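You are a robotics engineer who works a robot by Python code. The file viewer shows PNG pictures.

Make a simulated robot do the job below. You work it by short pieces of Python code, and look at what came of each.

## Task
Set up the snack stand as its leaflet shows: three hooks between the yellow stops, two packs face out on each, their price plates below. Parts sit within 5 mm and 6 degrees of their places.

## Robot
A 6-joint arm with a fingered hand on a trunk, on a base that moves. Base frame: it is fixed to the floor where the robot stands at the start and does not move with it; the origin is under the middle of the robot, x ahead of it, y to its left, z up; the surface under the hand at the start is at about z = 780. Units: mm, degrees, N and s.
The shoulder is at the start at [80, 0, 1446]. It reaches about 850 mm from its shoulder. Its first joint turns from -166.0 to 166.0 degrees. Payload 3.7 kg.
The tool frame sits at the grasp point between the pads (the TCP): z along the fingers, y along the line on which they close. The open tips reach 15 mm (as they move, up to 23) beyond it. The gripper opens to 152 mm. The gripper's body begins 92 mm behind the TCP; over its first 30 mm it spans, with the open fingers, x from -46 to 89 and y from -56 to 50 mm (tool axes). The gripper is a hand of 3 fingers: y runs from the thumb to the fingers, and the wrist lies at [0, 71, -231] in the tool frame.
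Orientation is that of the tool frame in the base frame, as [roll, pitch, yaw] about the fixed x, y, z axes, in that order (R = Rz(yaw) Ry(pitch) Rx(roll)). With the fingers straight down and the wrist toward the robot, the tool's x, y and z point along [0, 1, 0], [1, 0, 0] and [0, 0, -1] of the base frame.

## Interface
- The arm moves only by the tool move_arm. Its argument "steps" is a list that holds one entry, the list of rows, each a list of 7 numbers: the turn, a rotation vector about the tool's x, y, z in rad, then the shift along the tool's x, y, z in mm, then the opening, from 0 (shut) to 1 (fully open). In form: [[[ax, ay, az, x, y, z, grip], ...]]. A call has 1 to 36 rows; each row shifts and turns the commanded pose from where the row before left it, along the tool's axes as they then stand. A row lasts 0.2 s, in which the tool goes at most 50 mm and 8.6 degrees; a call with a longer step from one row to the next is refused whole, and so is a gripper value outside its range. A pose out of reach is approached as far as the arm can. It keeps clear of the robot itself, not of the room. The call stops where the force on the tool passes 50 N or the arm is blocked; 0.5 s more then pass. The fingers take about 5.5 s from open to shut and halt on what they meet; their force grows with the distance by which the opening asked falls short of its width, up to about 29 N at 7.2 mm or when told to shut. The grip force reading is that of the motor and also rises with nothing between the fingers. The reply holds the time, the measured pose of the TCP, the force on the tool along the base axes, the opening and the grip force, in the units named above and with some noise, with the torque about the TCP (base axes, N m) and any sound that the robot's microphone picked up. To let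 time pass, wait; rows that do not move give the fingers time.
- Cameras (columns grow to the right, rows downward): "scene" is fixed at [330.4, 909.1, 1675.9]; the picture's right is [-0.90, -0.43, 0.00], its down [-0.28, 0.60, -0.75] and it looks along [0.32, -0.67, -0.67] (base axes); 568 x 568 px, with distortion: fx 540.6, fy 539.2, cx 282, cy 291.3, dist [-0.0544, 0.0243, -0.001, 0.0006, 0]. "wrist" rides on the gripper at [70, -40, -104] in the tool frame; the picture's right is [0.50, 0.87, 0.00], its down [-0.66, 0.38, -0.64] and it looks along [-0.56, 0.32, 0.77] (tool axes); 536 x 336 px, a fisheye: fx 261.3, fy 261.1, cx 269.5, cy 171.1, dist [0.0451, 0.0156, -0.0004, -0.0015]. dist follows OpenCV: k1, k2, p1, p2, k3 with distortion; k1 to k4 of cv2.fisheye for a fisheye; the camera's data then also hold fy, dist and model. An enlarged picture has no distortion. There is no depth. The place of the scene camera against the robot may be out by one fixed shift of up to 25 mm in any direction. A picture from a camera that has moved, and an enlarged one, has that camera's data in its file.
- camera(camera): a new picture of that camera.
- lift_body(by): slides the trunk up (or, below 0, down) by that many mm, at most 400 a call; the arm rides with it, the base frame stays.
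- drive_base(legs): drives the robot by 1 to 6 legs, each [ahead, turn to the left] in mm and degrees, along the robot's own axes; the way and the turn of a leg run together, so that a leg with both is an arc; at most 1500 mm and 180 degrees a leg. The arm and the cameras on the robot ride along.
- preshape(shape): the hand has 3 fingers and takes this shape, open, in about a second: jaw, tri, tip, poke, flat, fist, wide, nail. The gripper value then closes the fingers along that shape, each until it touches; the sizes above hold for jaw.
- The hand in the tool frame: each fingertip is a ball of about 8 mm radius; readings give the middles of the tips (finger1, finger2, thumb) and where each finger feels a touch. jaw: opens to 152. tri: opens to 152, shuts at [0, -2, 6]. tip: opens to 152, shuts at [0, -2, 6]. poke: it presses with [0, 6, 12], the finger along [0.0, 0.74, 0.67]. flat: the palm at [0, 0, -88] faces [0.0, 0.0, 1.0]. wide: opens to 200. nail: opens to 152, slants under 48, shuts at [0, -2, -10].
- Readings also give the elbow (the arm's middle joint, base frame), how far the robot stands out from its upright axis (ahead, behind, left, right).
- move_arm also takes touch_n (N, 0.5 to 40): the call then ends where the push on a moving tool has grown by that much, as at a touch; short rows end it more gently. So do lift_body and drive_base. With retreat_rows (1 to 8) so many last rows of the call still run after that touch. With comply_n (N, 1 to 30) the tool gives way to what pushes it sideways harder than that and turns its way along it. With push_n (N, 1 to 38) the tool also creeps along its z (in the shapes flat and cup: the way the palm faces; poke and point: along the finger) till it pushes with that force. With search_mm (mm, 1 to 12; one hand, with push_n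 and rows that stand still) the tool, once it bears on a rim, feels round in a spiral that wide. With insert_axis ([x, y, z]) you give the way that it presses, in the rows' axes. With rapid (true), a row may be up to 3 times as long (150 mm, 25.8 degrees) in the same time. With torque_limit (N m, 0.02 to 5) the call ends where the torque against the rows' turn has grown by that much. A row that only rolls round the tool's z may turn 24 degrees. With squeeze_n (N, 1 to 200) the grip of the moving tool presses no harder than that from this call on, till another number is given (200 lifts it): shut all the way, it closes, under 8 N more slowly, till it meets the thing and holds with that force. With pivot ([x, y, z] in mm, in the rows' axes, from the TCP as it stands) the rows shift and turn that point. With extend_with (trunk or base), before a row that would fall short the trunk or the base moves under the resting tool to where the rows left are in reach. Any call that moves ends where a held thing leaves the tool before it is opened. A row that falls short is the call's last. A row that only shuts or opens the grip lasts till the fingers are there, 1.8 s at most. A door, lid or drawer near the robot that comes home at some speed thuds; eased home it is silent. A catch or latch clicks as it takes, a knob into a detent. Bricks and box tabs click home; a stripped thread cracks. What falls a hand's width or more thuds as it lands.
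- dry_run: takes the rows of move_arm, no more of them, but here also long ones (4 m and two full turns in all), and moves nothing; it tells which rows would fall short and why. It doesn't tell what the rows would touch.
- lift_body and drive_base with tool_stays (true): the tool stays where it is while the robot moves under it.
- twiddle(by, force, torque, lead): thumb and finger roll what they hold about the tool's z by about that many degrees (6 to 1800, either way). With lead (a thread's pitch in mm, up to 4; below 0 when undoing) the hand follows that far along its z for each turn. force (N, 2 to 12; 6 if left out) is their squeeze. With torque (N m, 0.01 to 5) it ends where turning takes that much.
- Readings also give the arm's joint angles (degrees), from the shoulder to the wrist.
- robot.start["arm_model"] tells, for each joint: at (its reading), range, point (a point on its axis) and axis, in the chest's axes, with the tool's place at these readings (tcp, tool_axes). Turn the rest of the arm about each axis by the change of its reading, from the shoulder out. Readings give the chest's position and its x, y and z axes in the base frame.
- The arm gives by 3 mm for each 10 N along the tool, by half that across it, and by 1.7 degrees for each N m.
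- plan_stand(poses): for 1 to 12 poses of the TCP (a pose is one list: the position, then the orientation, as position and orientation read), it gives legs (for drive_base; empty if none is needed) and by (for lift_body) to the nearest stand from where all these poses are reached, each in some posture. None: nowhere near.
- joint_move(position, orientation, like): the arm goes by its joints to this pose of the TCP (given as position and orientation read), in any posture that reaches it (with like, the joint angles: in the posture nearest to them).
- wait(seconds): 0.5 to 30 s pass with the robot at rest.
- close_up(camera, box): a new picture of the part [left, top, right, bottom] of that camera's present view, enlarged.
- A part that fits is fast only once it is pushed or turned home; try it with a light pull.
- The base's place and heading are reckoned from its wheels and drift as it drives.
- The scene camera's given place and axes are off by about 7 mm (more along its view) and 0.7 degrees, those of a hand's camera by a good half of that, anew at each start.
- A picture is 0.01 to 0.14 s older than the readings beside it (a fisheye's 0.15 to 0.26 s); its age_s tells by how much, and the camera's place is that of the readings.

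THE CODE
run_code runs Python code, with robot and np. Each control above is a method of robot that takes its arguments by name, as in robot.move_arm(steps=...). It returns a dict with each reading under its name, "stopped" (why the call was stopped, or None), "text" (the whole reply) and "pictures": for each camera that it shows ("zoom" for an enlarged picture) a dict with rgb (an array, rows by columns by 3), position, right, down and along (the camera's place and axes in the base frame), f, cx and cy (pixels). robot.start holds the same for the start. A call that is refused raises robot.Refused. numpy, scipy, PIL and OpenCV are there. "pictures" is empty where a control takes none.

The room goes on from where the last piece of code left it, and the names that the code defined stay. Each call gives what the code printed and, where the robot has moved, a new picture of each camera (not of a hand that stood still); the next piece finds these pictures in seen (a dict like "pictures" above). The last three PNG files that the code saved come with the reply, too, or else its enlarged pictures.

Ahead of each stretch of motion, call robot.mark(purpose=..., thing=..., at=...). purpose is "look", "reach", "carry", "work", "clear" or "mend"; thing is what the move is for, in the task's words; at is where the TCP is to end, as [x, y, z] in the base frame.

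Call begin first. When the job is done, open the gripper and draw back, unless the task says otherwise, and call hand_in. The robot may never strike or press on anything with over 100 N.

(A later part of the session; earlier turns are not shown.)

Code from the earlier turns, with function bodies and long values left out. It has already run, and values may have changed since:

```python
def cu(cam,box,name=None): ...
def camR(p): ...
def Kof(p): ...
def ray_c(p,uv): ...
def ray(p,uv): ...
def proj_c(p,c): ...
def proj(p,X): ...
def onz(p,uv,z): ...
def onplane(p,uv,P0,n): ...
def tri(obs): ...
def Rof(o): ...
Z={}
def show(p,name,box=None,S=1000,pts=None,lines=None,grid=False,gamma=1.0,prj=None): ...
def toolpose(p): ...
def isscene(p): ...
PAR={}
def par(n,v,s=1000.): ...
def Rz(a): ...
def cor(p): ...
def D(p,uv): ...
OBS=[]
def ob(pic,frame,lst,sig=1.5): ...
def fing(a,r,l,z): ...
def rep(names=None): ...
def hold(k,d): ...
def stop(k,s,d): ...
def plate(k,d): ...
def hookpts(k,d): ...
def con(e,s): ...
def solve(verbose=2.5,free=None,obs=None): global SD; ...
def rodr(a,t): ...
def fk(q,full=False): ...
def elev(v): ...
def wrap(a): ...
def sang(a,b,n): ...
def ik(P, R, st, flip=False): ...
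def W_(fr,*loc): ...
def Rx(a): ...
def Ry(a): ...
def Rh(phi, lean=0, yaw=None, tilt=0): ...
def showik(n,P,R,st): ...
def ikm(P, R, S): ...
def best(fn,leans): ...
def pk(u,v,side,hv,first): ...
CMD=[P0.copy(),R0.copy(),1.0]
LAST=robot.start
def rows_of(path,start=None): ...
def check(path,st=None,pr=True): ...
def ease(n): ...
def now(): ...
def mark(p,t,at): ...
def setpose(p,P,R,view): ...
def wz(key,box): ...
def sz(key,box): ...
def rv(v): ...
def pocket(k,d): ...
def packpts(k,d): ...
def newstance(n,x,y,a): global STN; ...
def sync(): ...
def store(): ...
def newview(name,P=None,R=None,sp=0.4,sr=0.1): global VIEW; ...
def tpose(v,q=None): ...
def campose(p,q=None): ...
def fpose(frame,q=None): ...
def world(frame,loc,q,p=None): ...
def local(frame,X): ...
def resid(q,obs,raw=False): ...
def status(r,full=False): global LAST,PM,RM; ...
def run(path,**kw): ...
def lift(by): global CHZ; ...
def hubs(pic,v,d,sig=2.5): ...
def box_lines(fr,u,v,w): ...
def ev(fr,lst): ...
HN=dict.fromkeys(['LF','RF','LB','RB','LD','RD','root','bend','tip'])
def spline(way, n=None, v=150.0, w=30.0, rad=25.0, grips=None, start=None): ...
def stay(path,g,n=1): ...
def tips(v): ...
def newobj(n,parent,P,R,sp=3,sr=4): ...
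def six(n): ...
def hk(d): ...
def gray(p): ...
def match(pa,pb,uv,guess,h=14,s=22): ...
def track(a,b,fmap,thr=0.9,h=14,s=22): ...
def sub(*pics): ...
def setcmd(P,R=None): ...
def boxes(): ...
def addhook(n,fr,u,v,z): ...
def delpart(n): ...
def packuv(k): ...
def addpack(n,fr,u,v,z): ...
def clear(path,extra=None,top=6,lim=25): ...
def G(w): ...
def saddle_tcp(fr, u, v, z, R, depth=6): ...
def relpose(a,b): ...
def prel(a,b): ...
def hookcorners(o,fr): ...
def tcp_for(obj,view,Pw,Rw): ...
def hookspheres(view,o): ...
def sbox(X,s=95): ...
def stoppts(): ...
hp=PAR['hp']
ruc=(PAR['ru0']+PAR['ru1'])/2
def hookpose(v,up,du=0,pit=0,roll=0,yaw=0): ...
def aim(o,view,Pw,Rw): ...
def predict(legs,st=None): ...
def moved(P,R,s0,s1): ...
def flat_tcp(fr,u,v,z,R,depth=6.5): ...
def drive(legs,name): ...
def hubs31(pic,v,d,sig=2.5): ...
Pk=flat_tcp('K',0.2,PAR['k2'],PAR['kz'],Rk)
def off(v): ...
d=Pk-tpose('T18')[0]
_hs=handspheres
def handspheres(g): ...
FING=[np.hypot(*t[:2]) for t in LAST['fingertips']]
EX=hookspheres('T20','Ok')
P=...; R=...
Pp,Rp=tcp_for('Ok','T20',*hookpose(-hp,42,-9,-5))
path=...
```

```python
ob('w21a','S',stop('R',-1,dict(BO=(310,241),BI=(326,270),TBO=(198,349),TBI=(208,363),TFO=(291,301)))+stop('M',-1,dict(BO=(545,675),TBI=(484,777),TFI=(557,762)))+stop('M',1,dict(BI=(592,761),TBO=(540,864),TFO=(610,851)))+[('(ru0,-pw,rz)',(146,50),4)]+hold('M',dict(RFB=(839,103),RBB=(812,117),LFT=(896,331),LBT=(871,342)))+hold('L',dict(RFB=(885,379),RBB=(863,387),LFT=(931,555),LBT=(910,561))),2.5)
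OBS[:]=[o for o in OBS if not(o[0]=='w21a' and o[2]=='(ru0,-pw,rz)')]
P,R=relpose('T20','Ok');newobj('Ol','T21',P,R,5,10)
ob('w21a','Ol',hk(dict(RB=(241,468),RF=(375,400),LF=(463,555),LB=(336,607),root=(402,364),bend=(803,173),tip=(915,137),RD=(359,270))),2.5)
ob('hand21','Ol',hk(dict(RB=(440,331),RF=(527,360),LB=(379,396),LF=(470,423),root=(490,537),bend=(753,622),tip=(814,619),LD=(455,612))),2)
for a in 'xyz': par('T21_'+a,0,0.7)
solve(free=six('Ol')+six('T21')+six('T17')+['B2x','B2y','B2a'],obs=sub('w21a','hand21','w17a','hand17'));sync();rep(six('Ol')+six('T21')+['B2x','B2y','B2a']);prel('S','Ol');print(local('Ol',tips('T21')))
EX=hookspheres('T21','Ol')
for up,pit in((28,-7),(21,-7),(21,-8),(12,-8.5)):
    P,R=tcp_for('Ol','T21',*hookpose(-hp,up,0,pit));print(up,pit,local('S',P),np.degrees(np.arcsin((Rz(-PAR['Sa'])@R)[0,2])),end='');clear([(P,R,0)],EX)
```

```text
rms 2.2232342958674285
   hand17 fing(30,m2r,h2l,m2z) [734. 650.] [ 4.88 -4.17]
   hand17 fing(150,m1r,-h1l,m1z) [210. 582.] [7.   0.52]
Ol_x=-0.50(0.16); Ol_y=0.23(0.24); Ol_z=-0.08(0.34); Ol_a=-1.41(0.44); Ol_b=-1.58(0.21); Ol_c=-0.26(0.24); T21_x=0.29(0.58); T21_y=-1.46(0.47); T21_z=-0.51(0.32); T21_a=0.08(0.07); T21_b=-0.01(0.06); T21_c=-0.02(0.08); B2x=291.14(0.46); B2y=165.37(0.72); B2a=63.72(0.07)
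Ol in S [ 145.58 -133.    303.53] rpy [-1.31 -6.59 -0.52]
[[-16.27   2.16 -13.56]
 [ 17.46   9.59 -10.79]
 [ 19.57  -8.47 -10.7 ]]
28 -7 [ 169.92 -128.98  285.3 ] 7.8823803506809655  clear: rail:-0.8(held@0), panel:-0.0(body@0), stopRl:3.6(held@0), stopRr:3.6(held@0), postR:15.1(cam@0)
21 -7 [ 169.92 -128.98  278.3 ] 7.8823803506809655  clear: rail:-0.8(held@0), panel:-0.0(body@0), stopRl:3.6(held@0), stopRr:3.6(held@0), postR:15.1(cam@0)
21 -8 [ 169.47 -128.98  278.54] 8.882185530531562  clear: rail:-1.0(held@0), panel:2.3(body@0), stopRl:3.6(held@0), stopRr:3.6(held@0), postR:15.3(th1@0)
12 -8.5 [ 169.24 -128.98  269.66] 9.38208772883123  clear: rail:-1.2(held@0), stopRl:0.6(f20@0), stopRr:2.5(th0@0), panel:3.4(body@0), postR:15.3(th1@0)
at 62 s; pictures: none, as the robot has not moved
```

```python
def insert_hook(o,view,v):
    A=aim(o,view,*hookpose(v,35,-0.75,-7.5));B=aim(o,view,*hookpose(v,25,-0.75,-7.5));C=aim(o,view,*hookpose(v,12,2.0,-9.2))
    return spline([A,B,C],n=9,rad=[6,4],w=150)
path=insert_hook('Ol','T21',-hp);clear([(P+off('T21'),R,g) for P,R,g in path],EX)
mark('carry','second hook',path[-1][0])
r=run(path,touch_n=7)
newview('T22',sp=1.5)
show(cor(wz('w22a',[190,35,440,275])),'a.png',gamma=0.7);show(sz('hand22',sbox(CMD[0]+[-30,0,-20])),'b.png',gamma=0.6)
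```

```text
clear: rail:-3.4(held@8), panel:1.9(body@5), stopRl:2.0(f20@8), stopRr:2.7(held@3), postR:13.3(th1@1)
rows 9 margin 24.0 qend [  87.   53.   57.  -18.  -67. -146.] maxdq 1.3 maxstep 5.6 mm 0.6 deg
time_s: 64.8 | position: [908.9, -53.9, 1048.4] | orientation: [-174.0, 8.0, -145.1] | force: [1.8, 0.5, 1.7] | wrist_torque: [0.01, 0.11, 0.0] | grip_width: 21.0 | grasp_force: 7.3 | fingertips: [[24.7, 15.9, 6.6], [-8.0, 3.6, 5.5], [0.0, -10.9, 2.7]] | touch: [[21.4, 11.9, 6.2], [-3.2, 6.9, 3.9], [5.6, -7.7, 2.0]] | joint angles: [87.3, 52.6, 0.0, 57.3, -17.9, -66.7, -145.5] | trunk travel left (down, up): [-752.0, 88.0]
  cmd [ 912.06  -42.8  1049.92] fk err [-0.48  1.05 -1.42] [ 0.1  0.1 -0. ] read err [ -3.16 -11.1   -1.52] [ 0.15  0.14 -1.  ]
at 65 s; pictures: scene, wrist, a.png, b.png
```

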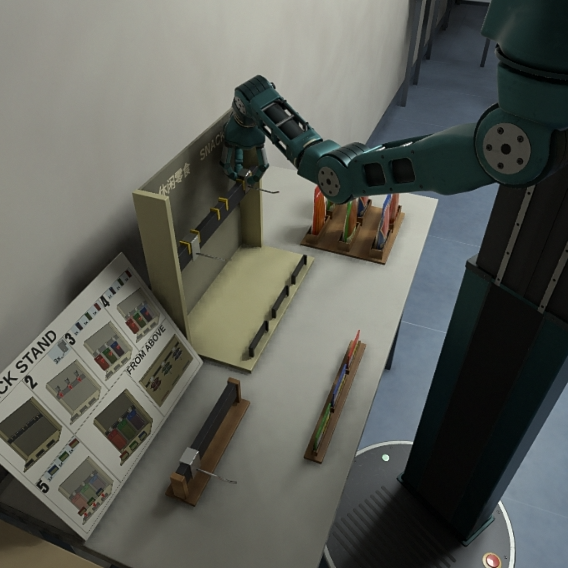

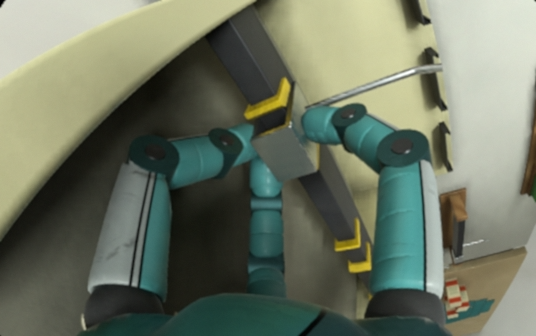

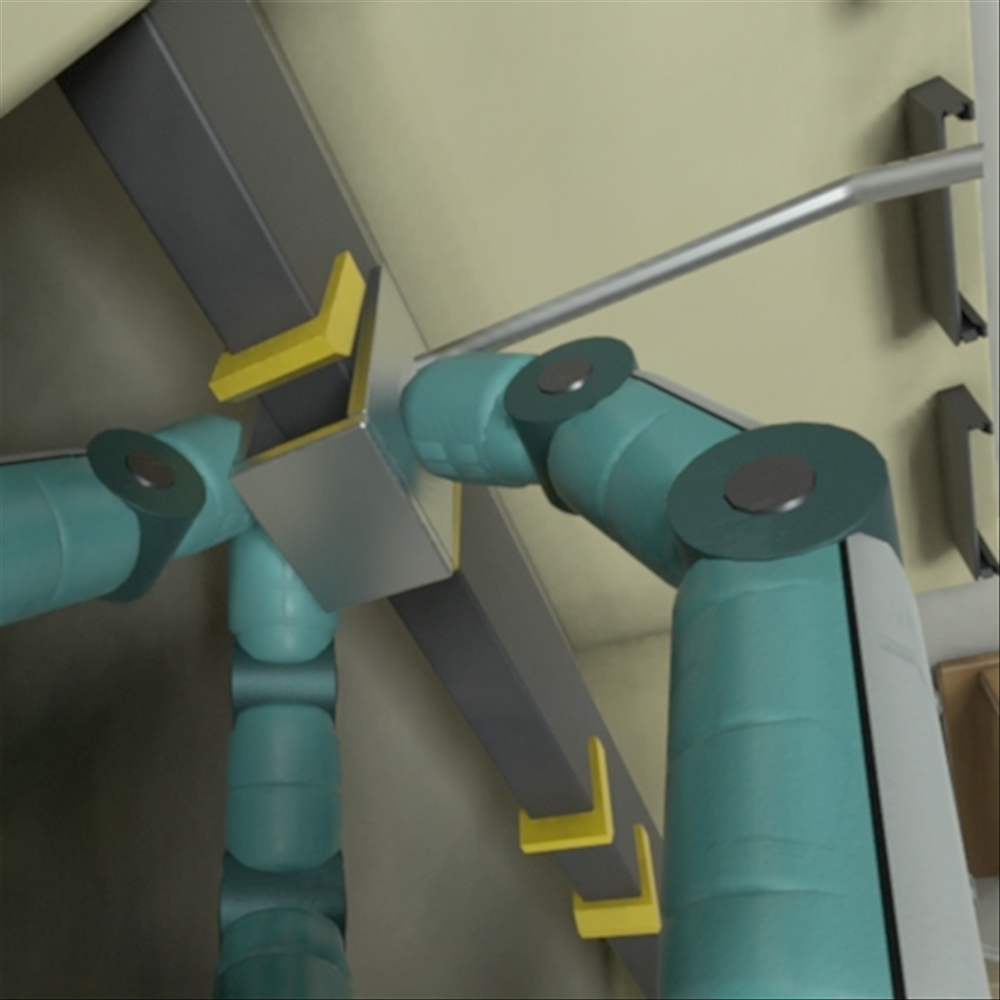

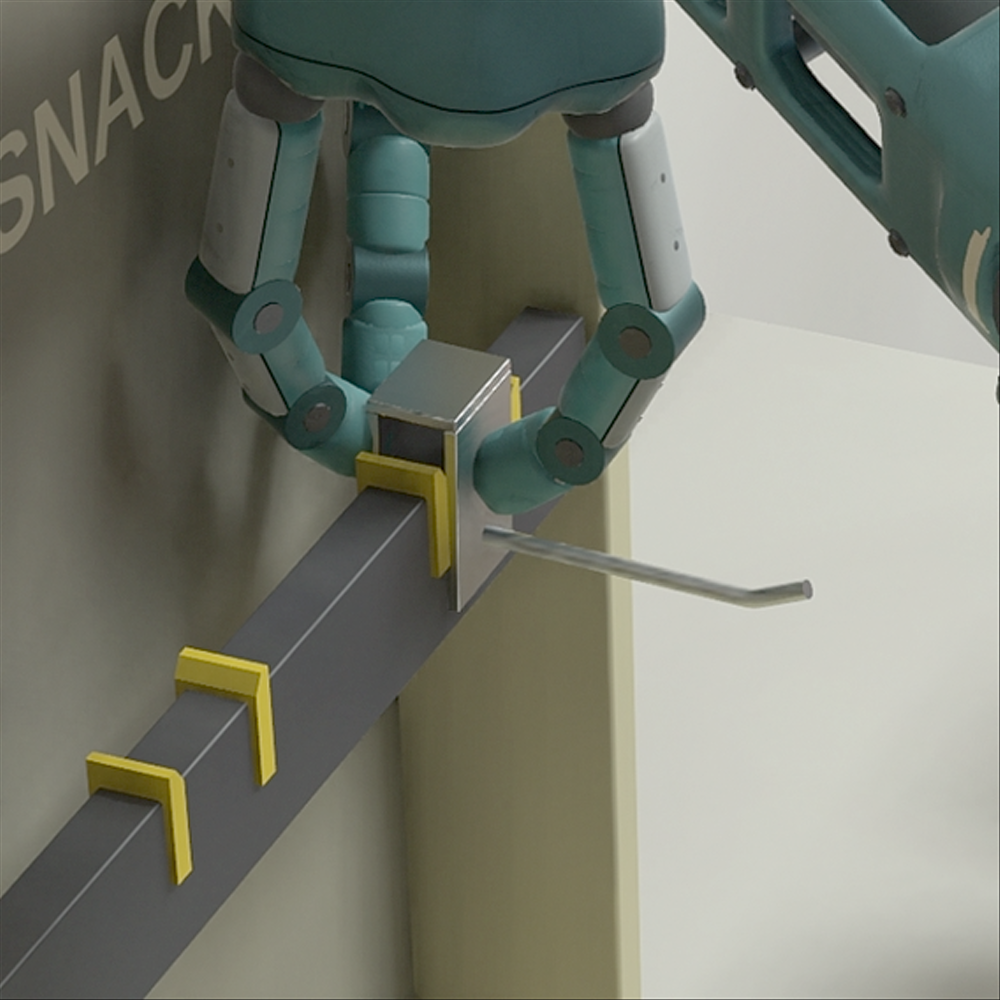

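```python
mark('clear','second hook',CMD[0]+[0,0,-7])
r=run(stay(spline([(CMD[0]+[0,0,-7],CMD[1])],n=2),G(48)),touch_n=8)
newview('T23',sp=1.5)
show(cor(wz('w23a',[190,15,440,255])),'a.png',gamma=0.7);show(sz('hand23',sbox(CMD[0]+[-30,0,-20])),'b.png',gamma=0.6)
```

```text
rows 3 margin 26.6 qend [  87.   52.   57.  -18.  -66. -145.] maxdq 0.6 maxstep 3.5 mm 0.0 deg
time_s: 67.1 | position: [907.2, -52.1, 1040.6] | orientation: [-174.0, 8.1, -145.0] | force: [-0.5, 0.3, 0.6] | wrist_torque: [-0.03, -0.01, 0.02] | grip_width: 48.8 | grasp_force: 0.0 | fingertips: [[29.7, 17.0, 5.2], [-27.5, 15.8, 6.6], [-0.2, -31.8, 6.7]] | joint angles: [87.3, 52.0, 0.0, 57.0, -17.9, -65.7, -145.2] | trunk travel left (down, up): [-752.0, 88.0]
  cmd [ 912.06  -42.8  1042.92] fk err [-0.73  1.73 -1.34] [ 0.14 -0.06  0.08] read err [-4.86 -9.3  -2.32] [ 0.2   0.06 -0.9 ]
at 67 s; pictures: scene, wrist, a.png, b.png
```

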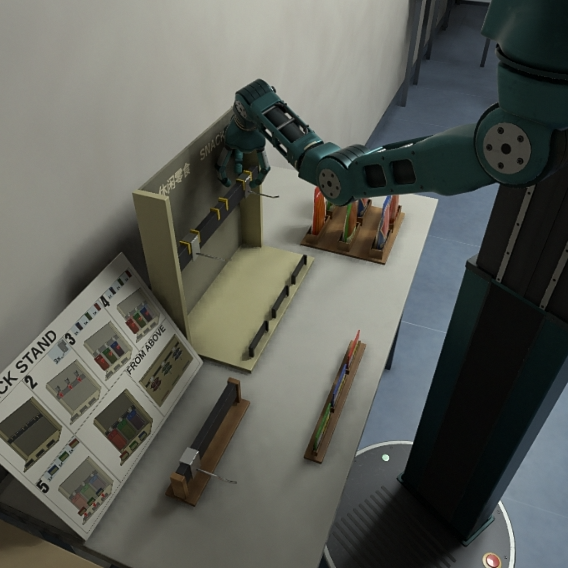

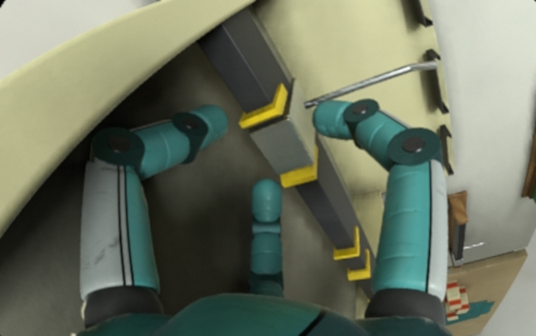

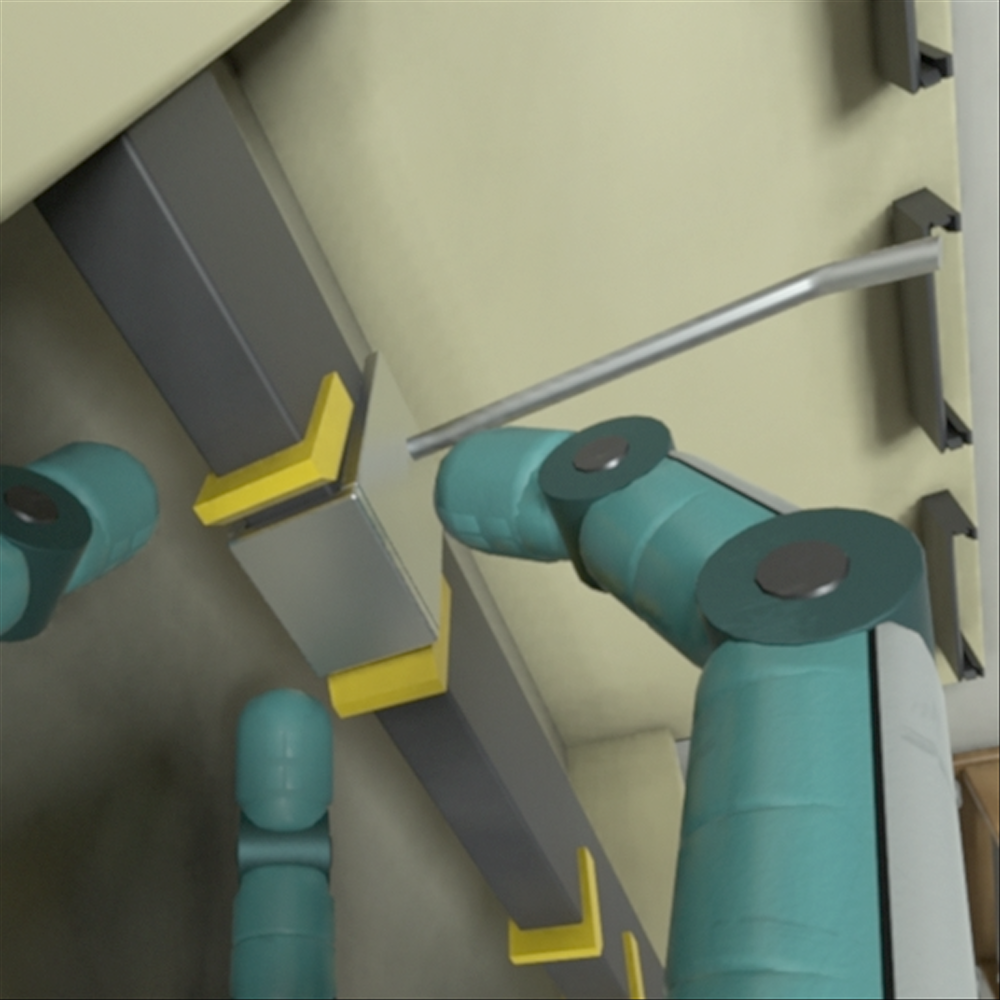

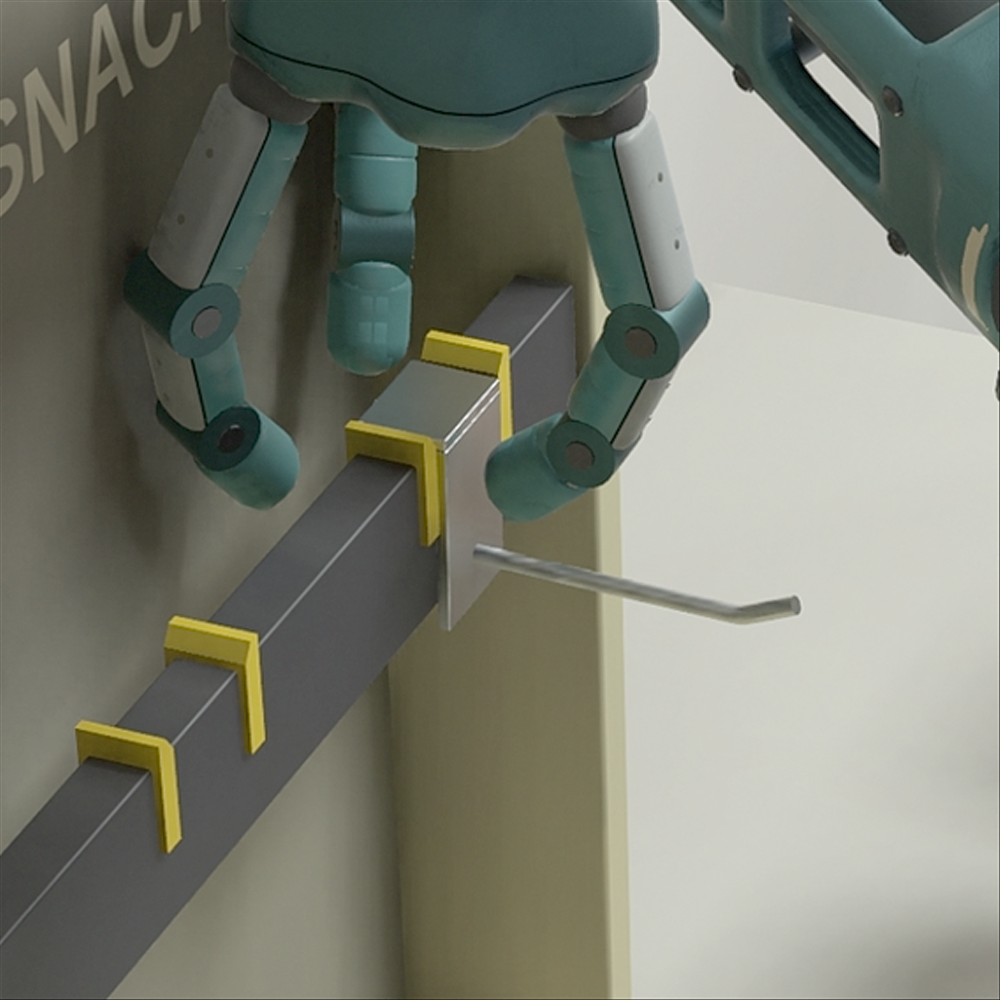

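```python
newobj('OR','S',[ruc,-hp,PAR['rz']+2.6],np.eye(3),sp=[1,2,0.5],sr=[0.3,2,2])
ob('hand23','OR',hk(dict(RB=(413,359),RF=(499,380),root=(478,551),bend=(738,615),tip=(795,605),LD=(449,631))),2)
ob('w23a','OR',hk(dict(RF=(354,494),RB=(228,545),LF=(436,641),LB=(320,678),RD=(377,351),root=(412,448),bend=(818,283),tip=(938,253))),2.5)
ob('w23a','S',stop('R',-1,dict(BO=(336,372),BI=(354,405),TBO=(193,510),TBI=(205,527)))+stop('R',1,dict(TBO=(340,719),TFO=(447,691)))+stop('M',-1,dict(BO=(586,847),TBI=(513,964),TFI=(599,958)))+hold('M',dict(RFB=(925,187),RBB=(894,201),LFT=(972,441),LBT=(943,452)))+hold('L',dict(RFB=(947,489),LFT=(983,674),LBT=(959,680)))+hold('R',dict(LFT=(952,75),LBT=(914,95))),2.5)
solve(free=six('OR')+six('T23'),obs=sub('w23a','hand23'));rep(six('OR')+six('T23'));prel('S','OR')
addhook('HR','S',ruc,-hp,PAR['rz']+2.6)
Rk=Rh(120,0,PAR['Ka'],tilt=6);Pk=flat_tcp('K',-0.3,PAR['k1'],PAR['kz'],Rk)+[0,0,-0.5]
path=spline([(CMD[0]+[-4,0,45],CMD[1]),(W_('S',120,-hp+20,308),CMD[1]),(W_('S',45,210,275),Rh(120,0,tilt=16)),(Pk+[0,0,55],Rk),(Pk,Rk)],v=200,rad=[22,35,110,35],grips=G(48))
clear(path);mark('reach','third hook',Pk);r=run(path)
newview('T24',sp=1.5)
show(cor(wz('w24a',[190,35,440,275])),'a.png',gamma=0.8,pts=ev('K',hookpts('k1',HN)))
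```

```text
rms 1.3811643972802594
OR_x=-0.62(0.18); OR_y=0.70(0.22); OR_z=0.66(0.21); OR_a=-0.07(0.26); OR_b=-0.65(0.22); OR_c=-0.06(0.22); T23_x=-0.78(0.15); T23_y=-0.92(0.21); T23_z=-0.63(0.29); T23_a=0.09(0.06); T23_b=0.07(0.06); T23_c=0.07(0.07)
OR in S [ 159.6  -129.51  262.83] rpy [-0.07 -0.65 -0.06]
  clear: HR:1.3(f10@0), panel:3.1(body@0), k1:3.3(f10@21), rail:4.8(f10@0), krail:6.6(f10@21), kpostL:7.8(f20@21)
rows 22 margin 8.2 qend [ 15.  33.  55. -43. -94. -74.] maxdq 11.0 maxstep 52.2 mm 1.5 deg
Traceback (most recent call last):
  File "code66", line 10, in <module>
    clear(path);mark('reach','third hook',Pk);r=run(path)
                                                ~~~^^^^^^
  File "code26", line 67, in run
    r=robot.move_arm(steps=[rows_of(path)],**kw); CMD[:]=[path[-1][0].copy(),path[-1][1].copy(),path[-1][2]]; store(); status(r)
Refused: row 10 steps farther than a row can; nothing moved
at 67 s; pictures: scene, wrist
```

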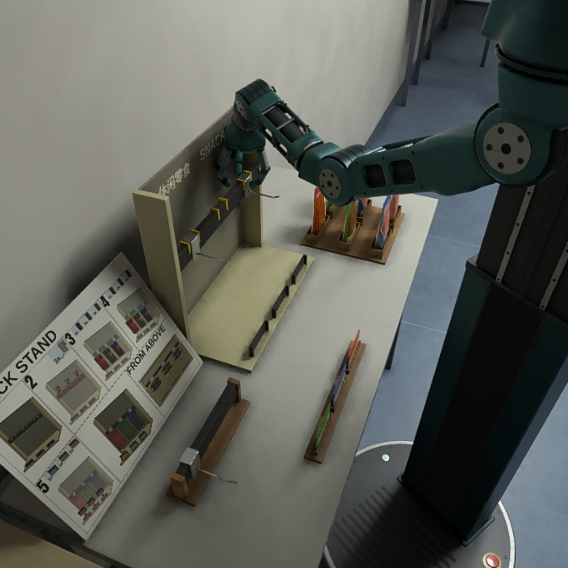

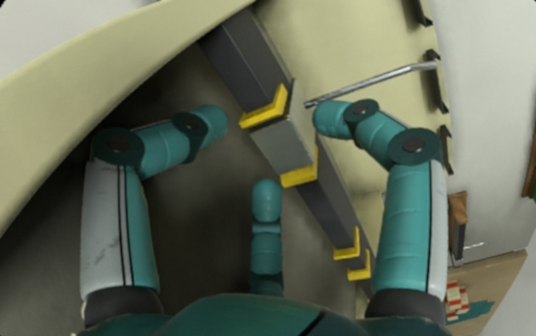

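```python
path=spline([(CMD[0]+[-4,0,45],CMD[1]),(W_('S',120,-hp+20,308),CMD[1]),(W_('S',45,210,275),Rh(120,0,tilt=16)),(Pk+[0,0,60],Rk),(Pk,Rk)],v=160,rad=[22,35,110,30],grips=G(48))
clear(path);mark('reach','third hook',Pk);r=run(path)
newview('T24',sp=1.5)
show(cor(wz('w24a',[190,35,440,275])),'a.png',gamma=0.8,pts=ev('K',hookpts('k1',HN)))
```

```text
clear: HR:1.3(f10@0), panel:3.1(body@0), k1:3.3(f10@26), rail:4.8(f10@0), krail:6.6(f10@26), kpostL:7.8(f20@26)
rows 27 margin 7.9 qend [ 15.  33.  55. -43. -94. -74.] maxdq 9.3 maxstep 42.7 mm 1.3 deg
time_s: 72.8 | position: [708.3, 533.1, 847.7] | orientation: [-177.1, 5.1, -146.2] | force: [0.1, -0.2, 0.3] | wrist_torque: [-0.02, 0.0, 0.0] | grip_width: 48.2 | grasp_force: 0.1 | fingertips: [[28.1, 15.4, 6.0], [-27.5, 15.8, 6.6], [-0.2, -31.8, 6.7]] | joint angles: [14.3, 33.2, 0.0, 53.2, -42.7, -93.6, -73.5] | trunk travel left (down, up): [-752.0, 88.0]
  cmd [700.33 539.47 850.14] fk err [-0.91  1.95 -2.11] [-0.11  0.11 -0.07] read err [ 7.97 -6.37 -2.44] [ 0.04  0.14 -1.18]
at 73 s; pictures: scene, wrist, a.png
```

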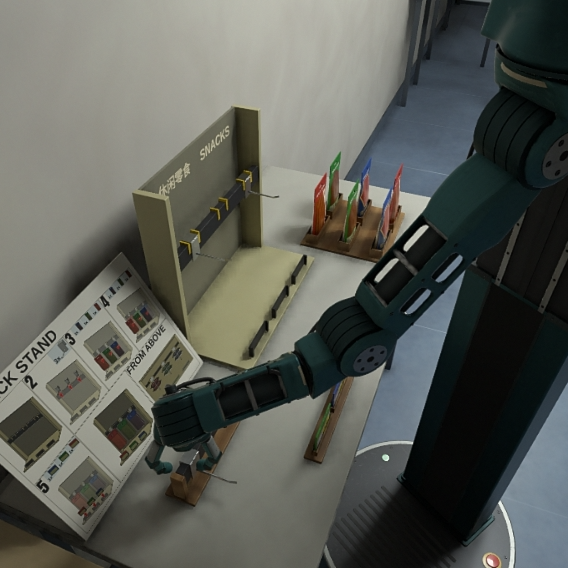

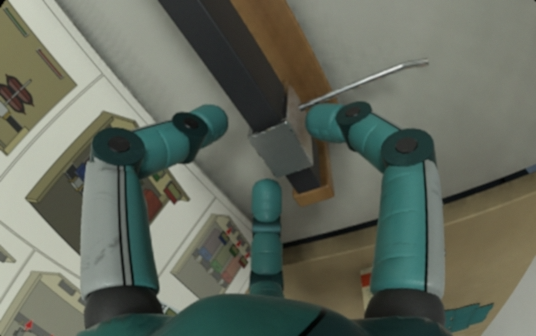

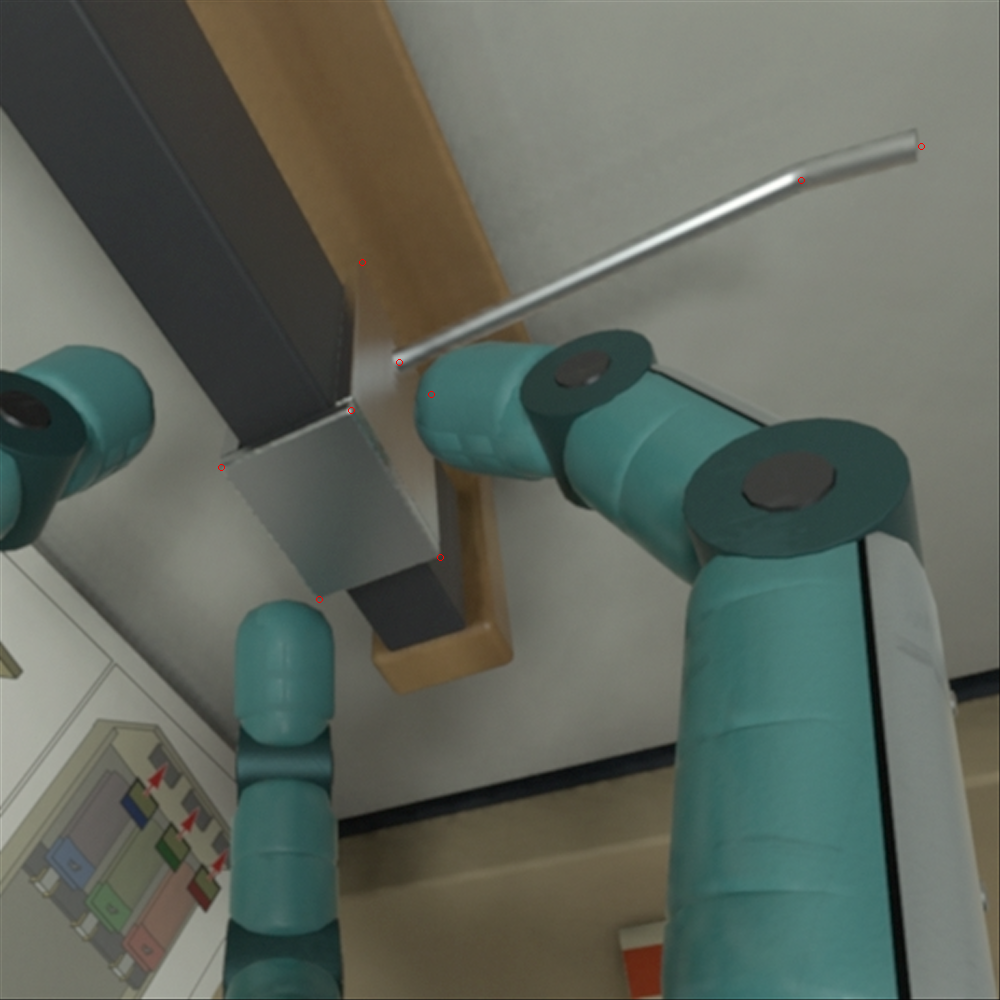

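```python
r=run(stay([],0,1),squeeze_n=8)
FING=[np.hypot(*t[:2]) for t in LAST['fingertips']];print(FING)
delpart('k1')
if 24<FING[0]<32 and max(FING[1:])<15.5 and r['grasp_force']>4:
    Pp,Rp=tcp_for('Ol','T21',*hookpose(0,42,-9,-7.5))
    path=spline([(CMD[0]+[0,0,80],CMD[1]),(W_('S',45,230,270),Rh(120,0,tilt=16)),(W_('S',110,20,310),Rp),(Pp,Rp)],v=150,rad=[30,110,45])
    clear(path,EX);mark('carry','third hook',Pp);r=run(path)
    newview('T25',sp=1.5)
    show(cor(wz('w25a',[190,35,440,275])),'a.png',gamma=0.7,pts=stoppts());show(sz('hand25',sbox(CMD[0]+[-30,0,-20])),'b.png',gamma=0.6)
```

```text
rows 1 margin 20.9 qend [ 15.  33.  55. -43. -94. -74.] maxdq 0 maxstep 0.0 mm 0.0 deg
time_s: 74.5 | position: [708.3, 534.0, 848.4] | orientation: [-176.9, 5.1, -146.1] | force: [1.9, -0.3, -0.5] | mean force: [0.31, -0.05, 0.04] | wrist_torque: [-0.01, -0.01, 0.03] | grip_width: 21.8 | grasp_force: 7.8 | fingertips: [[24.4, 13.9, 5.9], [-11.2, 5.3, 4.7], [-0.3, -14.4, 4.6]] | touch: [[18.8, 10.4, 5.8], [-6.1, 9.4, 4.1], [4.7, -10.4, 4.5]] | joint angles: [14.3, 33.2, 0.0, 53.1, -42.8, -93.5, -73.4] | trunk travel left (down, up): [-752.0, 88.0]
  cmd [700.33 539.47 850.14] fk err [-0.55  1.74 -2.41] [-0.14 -0.   -0.07] read err [ 7.97 -5.47 -1.74] [-0.13  0.03 -1.09]
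[np.float64(28.08148856453304), np.float64(12.39072233568326), np.float64(14.403124660989365)]
  clear: krail:-1.7(held@0), stopMl:7.0(held@22), stopMr:7.0(held@22), rail:8.1(held@22), kpostL:8.8(f20@0), panel:10.6(body@22)
rows 23 margin 6.2 qend [  74.   45.   81.  -25.  -87. -142.] maxdq 7.7 maxstep 40.3 mm 1.4 deg
time_s: 79.6 | position: [888.3, 74.8, 1077.1] | orientation: [-174.7, 6.6, -145.2] | force: [-0.2, -0.1, -0.8] | wrist_torque: [0.05, -0.04, 0.0] | grip_width: 21.6 | grasp_force: 5.5 | fingertips: [[25.0, 15.1, 6.5], [-8.7, 5.0, 4.1], [-0.2, -10.9, 2.9]] | touch: [[19.7, 11.8, 7.1], [-2.9, 7.9, 3.9], [6.2, -8.7, 3.6]] | joint angles: [74.3, 44.4, 0.0, 81.7, -25.6, -87.1, -141.6] | trunk travel left (down, up): [-752.0, 88.0]
  cmd [ 891.13   84.61 1079.  ] fk err [-2.35  1.82 -2.44] [-0.11 -0.03  0.1 ] read err [-2.83 -9.81 -1.9 ] [-0.05  0.   -1.  ]
at 80 s; pictures: scene, wrist, a.png, b.png
```

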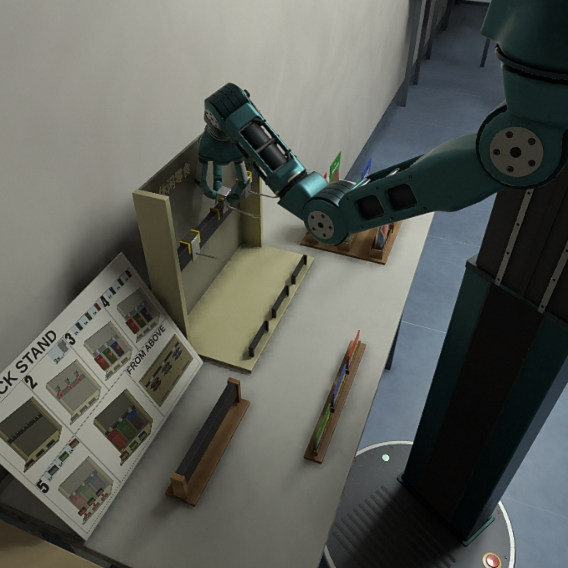

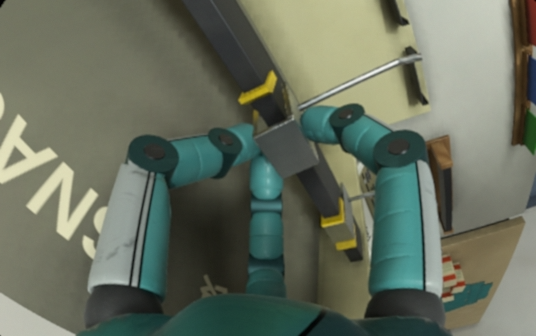

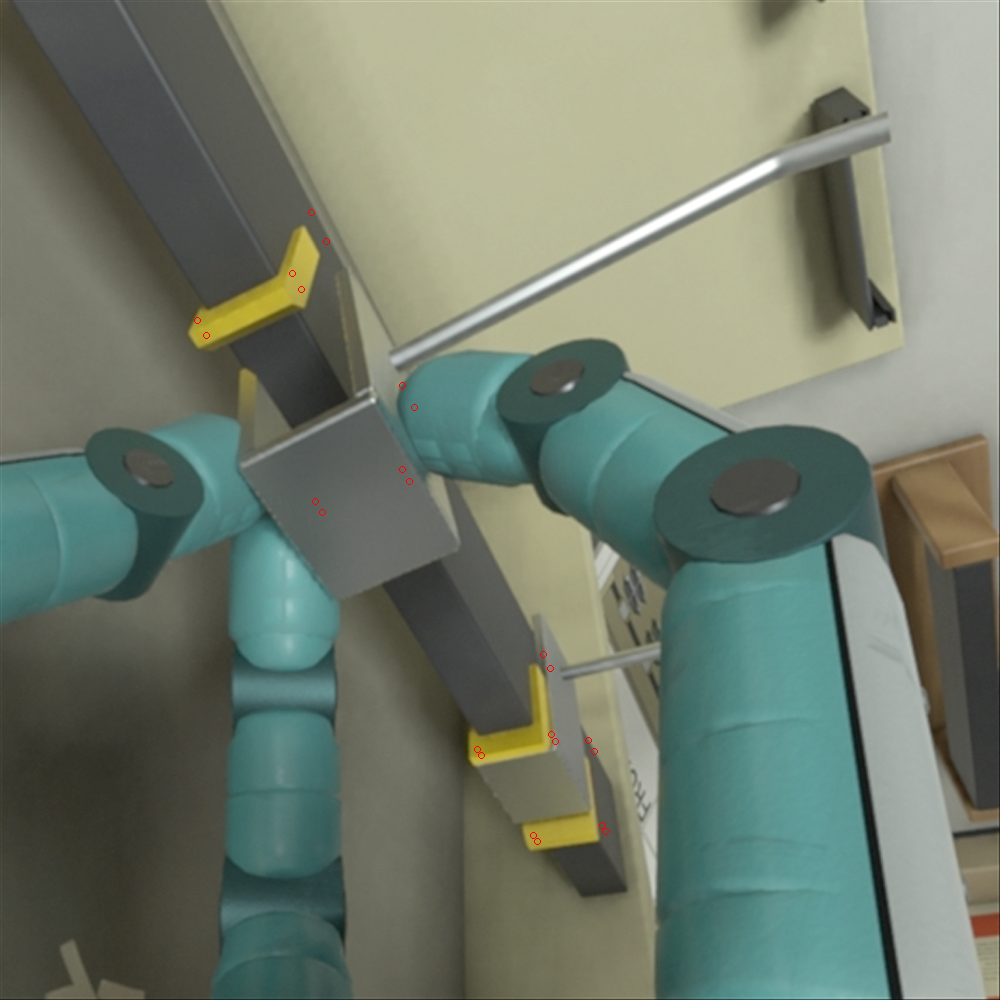

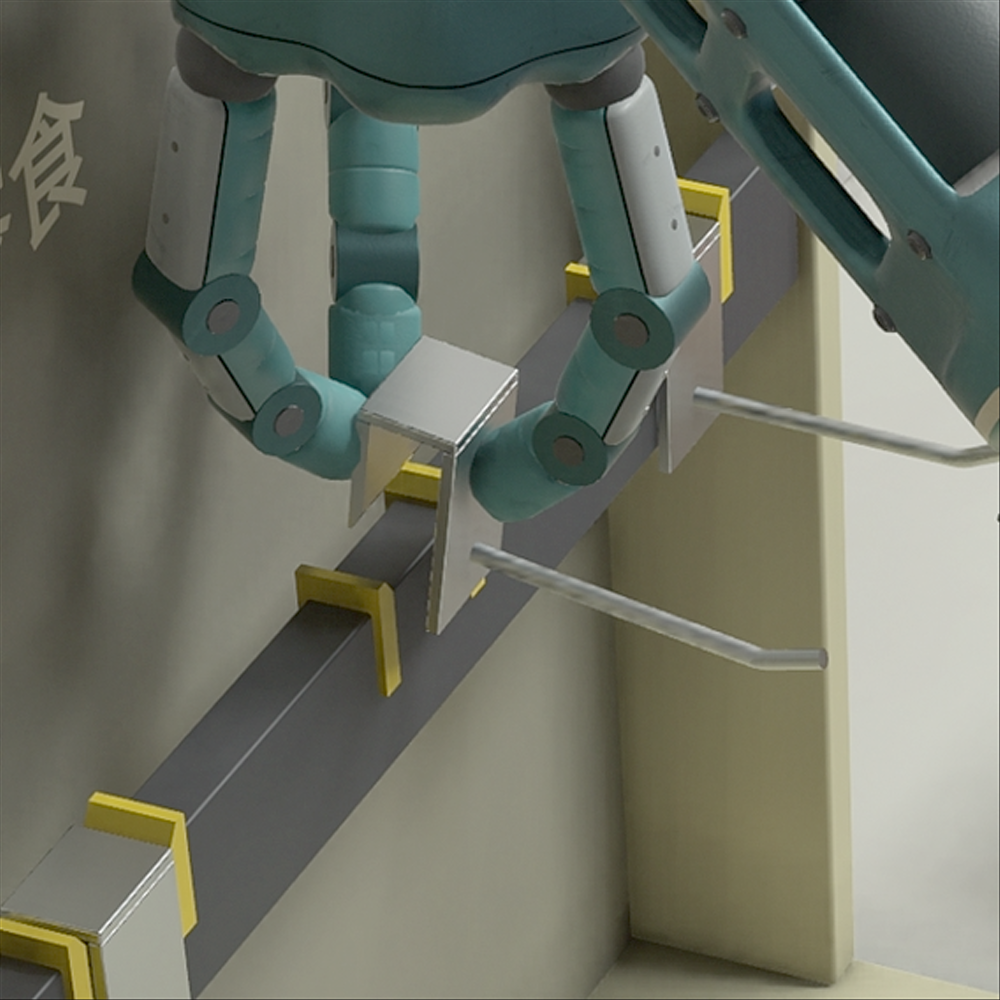

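```python
ob('w25a','S',stop('M',-1,dict(BO=(304,225),BI=(320,255),TBO=(187,333),TBI=(196,348),TFO=(285,285)))+stop('L',-1,dict(BO=(536,665),TBI=(473,765)))+stop('L',1,dict(TBO=(529,851),TFO=(598,840)))+[('(ru0,pw,rz)',(627,891)),('(ru1,pw,rz)',(584,897))]+hold('L',dict(RFB=(842,86),RBB=(812,102),LFT=(896,321),LBT=(870,331))),2.5)
P,R=relpose('T21','Ol');newobj('Om','T25',P,R,5,10)
ob('w25a','Om',hk(dict(RB=(240,467),RF=(372,396),LF=(459,548),LB=(334,602),root=(394,361),bend=(782,163),tip=(889,127),RD=(347,269))),2.5)
ob('hand25','Om',hk(dict(RB=(423,335),RF=(518,371),LB=(358,410),LF=(455,446),root=(476,553),bend=(759,659),tip=(823,659),LD=(437,635))),2)
solve(free=six('Om')+six('T25'),obs=sub('w25a','hand25'));rep(six('Om')+six('T25'));prel('S','Om');print(local('Om',tips('T25')))
FING=[np.hypot(*t[:2]) for t in LAST['fingertips']];EX=hookspheres('T25','Om')
for up,pit,du in((28,-9,-0.75),(28,-10,-1),(28,-10.5,-1),(12,-12.3,2.8)):
    P,R=tcp_for('Om','T25',*hookpose(0,up,du,pit));print(up,pit,local('S',P),np.degrees(np.arcsin((Rz(-PAR['Sa'])@R)[0,2])),end='');clear([(P,R,0)],EX)
p=cor(Z['hand13']);P,R=fpose('Oi');print(local('Oi',onplane(p,D(p,[(394,697),(401,692),(406,668),(403,610),(503,798),(499,770),(495,635),(516,802)]),W_('Oi',0,14.9,0),R[:,1])))
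show(Z['hand13'],'a.png',box=[200,310,360,470],gamma=0.7,S=700)
```

```text
rms 1.6703410318982106
   w25a (kf-pgl,0,pgz1-kz) [782. 163.] [-6.28  2.63]
Om_x=0.27(0.16); Om_y=0.25(0.24); Om_z=-1.70(0.35); Om_a=-1.06(0.43); Om_b=-1.74(0.21); Om_c=0.45(0.23); T25_x=-1.82(0.18); T25_y=-0.84(0.22); T25_z=-1.61(0.35); T25_a=-0.12(0.07); T25_b=0.13(0.07); T25_c=0.12(0.07)
Om in S [145.6   -0.45 300.93] rpy [-1.23 -9.09  0.61]
[[-16.73   1.41 -11.21]
 [ 17.5    9.67  -9.34]
 [ 18.19  -8.34  -8.13]]
28 -9 [167.64   0.98 287.04] 8.141029502148346  clear: rail:-0.6(held@0), panel:2.7(body@0), stopMl:3.6(held@0), stopMr:3.6(held@0)
28 -10 [166.91   0.98 287.27] 9.141028889241987  clear: rail:-0.6(held@0), stopMl:3.6(held@0), stopMr:3.6(held@0), panel:5.3(body@0)
28 -10.5 [166.67   0.98 287.39] 9.641028581519377  clear: rail:-0.7(held@0), stopMl:3.6(held@0), stopMr:3.6(held@0), panel:6.4(body@0)
12 -12.3 [169.59   0.98 271.81] 11.441027465782364  clear: rail:-5.0(held@0), stopMl:1.8(f20@0), stopMr:3.4(th0@0), panel:6.8(body@0)
[[ 11.54  14.9  -30.66]
 [ 10.16  14.9  -28.68]
 [  8.9   14.9  -21.79]
 [  8.68  14.9   -6.71]
 [ -7.68  14.9  -48.48]
 [ -7.22  14.9  -41.12]
 [ -7.85  14.9   -5.43]
 [-10.08  14.9  -48.39]]
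at 80 s; pictures: a.png
```

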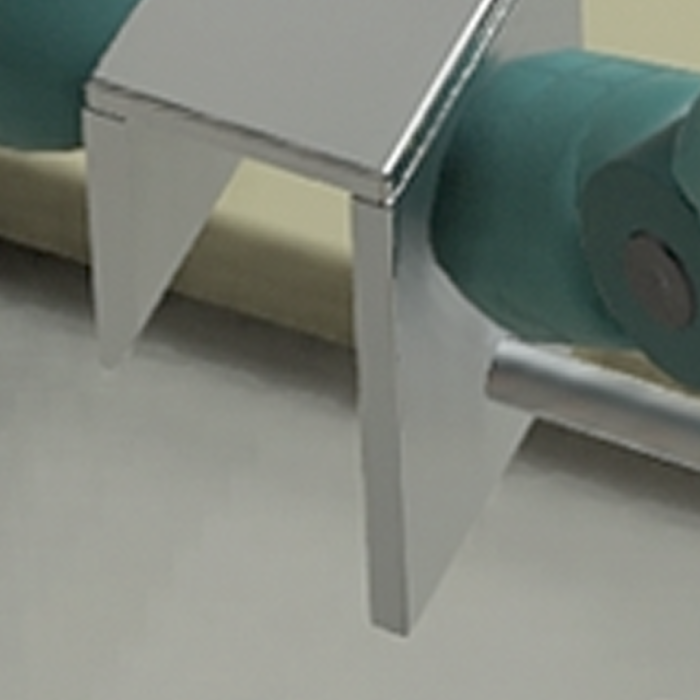

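```python
A=aim('Om','T25',*hookpose(-0.3,35,-0.75,-9));B=aim('Om','T25',*hookpose(-0.3,25,-0.5,-9));C=aim('Om','T25',*hookpose(-0.3,6,3.3,-11.2))
path=spline([A,B,C],n=10,rad=[6,4],w=150);clear([(P+off('T25'),R,g) for P,R,g in path],EX)
mark('carry','third hook',path[-1][0])
r=run(path,touch_n=7)
if not r['stopped'] and abs(r['force'][2])<5:
    mark('clear','third hook',CMD[0]);r=run(stay([],G(48)))
newview('T26',sp=1.5)
show(cor(wz('w26a',[190,15,440,255])),'a.png',gamma=0.7);show(sz('hand26',sbox(CMD[0]+[-30,0,-20])),'b.png',gamma=0.6)
```

```text
clear: rail:-4.5(held@9), stopMl:1.6(f20@8), stopMr:2.3(th0@9), panel:2.8(body@5)
rows 10 margin 28.0 qend [  75.   43.   77.  -24.  -81. -137.] maxdq 1.5 maxstep 5.5 mm 0.6 deg
time_s: 82.1 | position: [901.3, 75.1, 1046.1] | orientation: [-174.9, 9.0, -145.7] | force: [-2.1, -0.3, 0.3] | wrist_torque: [0.02, 0.15, -0.06] | grip_width: 19.9 | grasp_force: 8.2 | fingertips: [[24.4, 15.1, 5.0], [-9.4, 5.7, 4.8], [0.2, -12.3, 4.3]] | touch: [[21.5, 11.7, 6.7], [-3.8, 8.2, 3.9], [7.1, -7.0, 3.3]] | joint angles: [74.6, 43.0, 0.0, 76.9, -24.6, -80.6, -137.3] | trunk travel left (down, up): [-752.0, 88.0]
  cmd [ 902.89   85.74 1046.74] fk err [-1.37  2.13 -1.41] [0.01 0.15 0.05] read err [ -1.59 -10.64  -0.64] [ 0.11  0.16 -1.08]
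rows 1 margin 34.5 qend [  75.   43.   77.  -24.  -81. -137.] maxdq 0 maxstep 0.0 mm 0.0 deg
time_s: 83.3 | position: [902.1, 75.6, 1045.2] | orientation: [-174.7, 9.2, -145.7] | force: [0.4, -0.4, -0.2] | mean force: [-1.18, -0.19, -0.12] | wrist_torque: [-0.01, -0.01, 0.02] | grip_width: 49.2 | grasp_force: 0.0 | fingertips: [[27.5, 16.1, 6.1], [-28.2, 16.3, 6.2], [-0.5, -33.3, 6.2]] | joint angles: [74.7, 42.9, 0.0, 77.0, -24.5, -80.4, -137.2] | trunk travel left (down, up): [-752.0, 88.0]
  cmd [ 902.89   85.74 1046.74] fk err [-1.05  1.5  -1.57] [ 0.07 -0.09  0.  ] read err [ -0.79 -10.14  -1.54] [ 0.06 -0.12 -1.11]
at 83 s; pictures: scene, wrist, a.png, b.png
```

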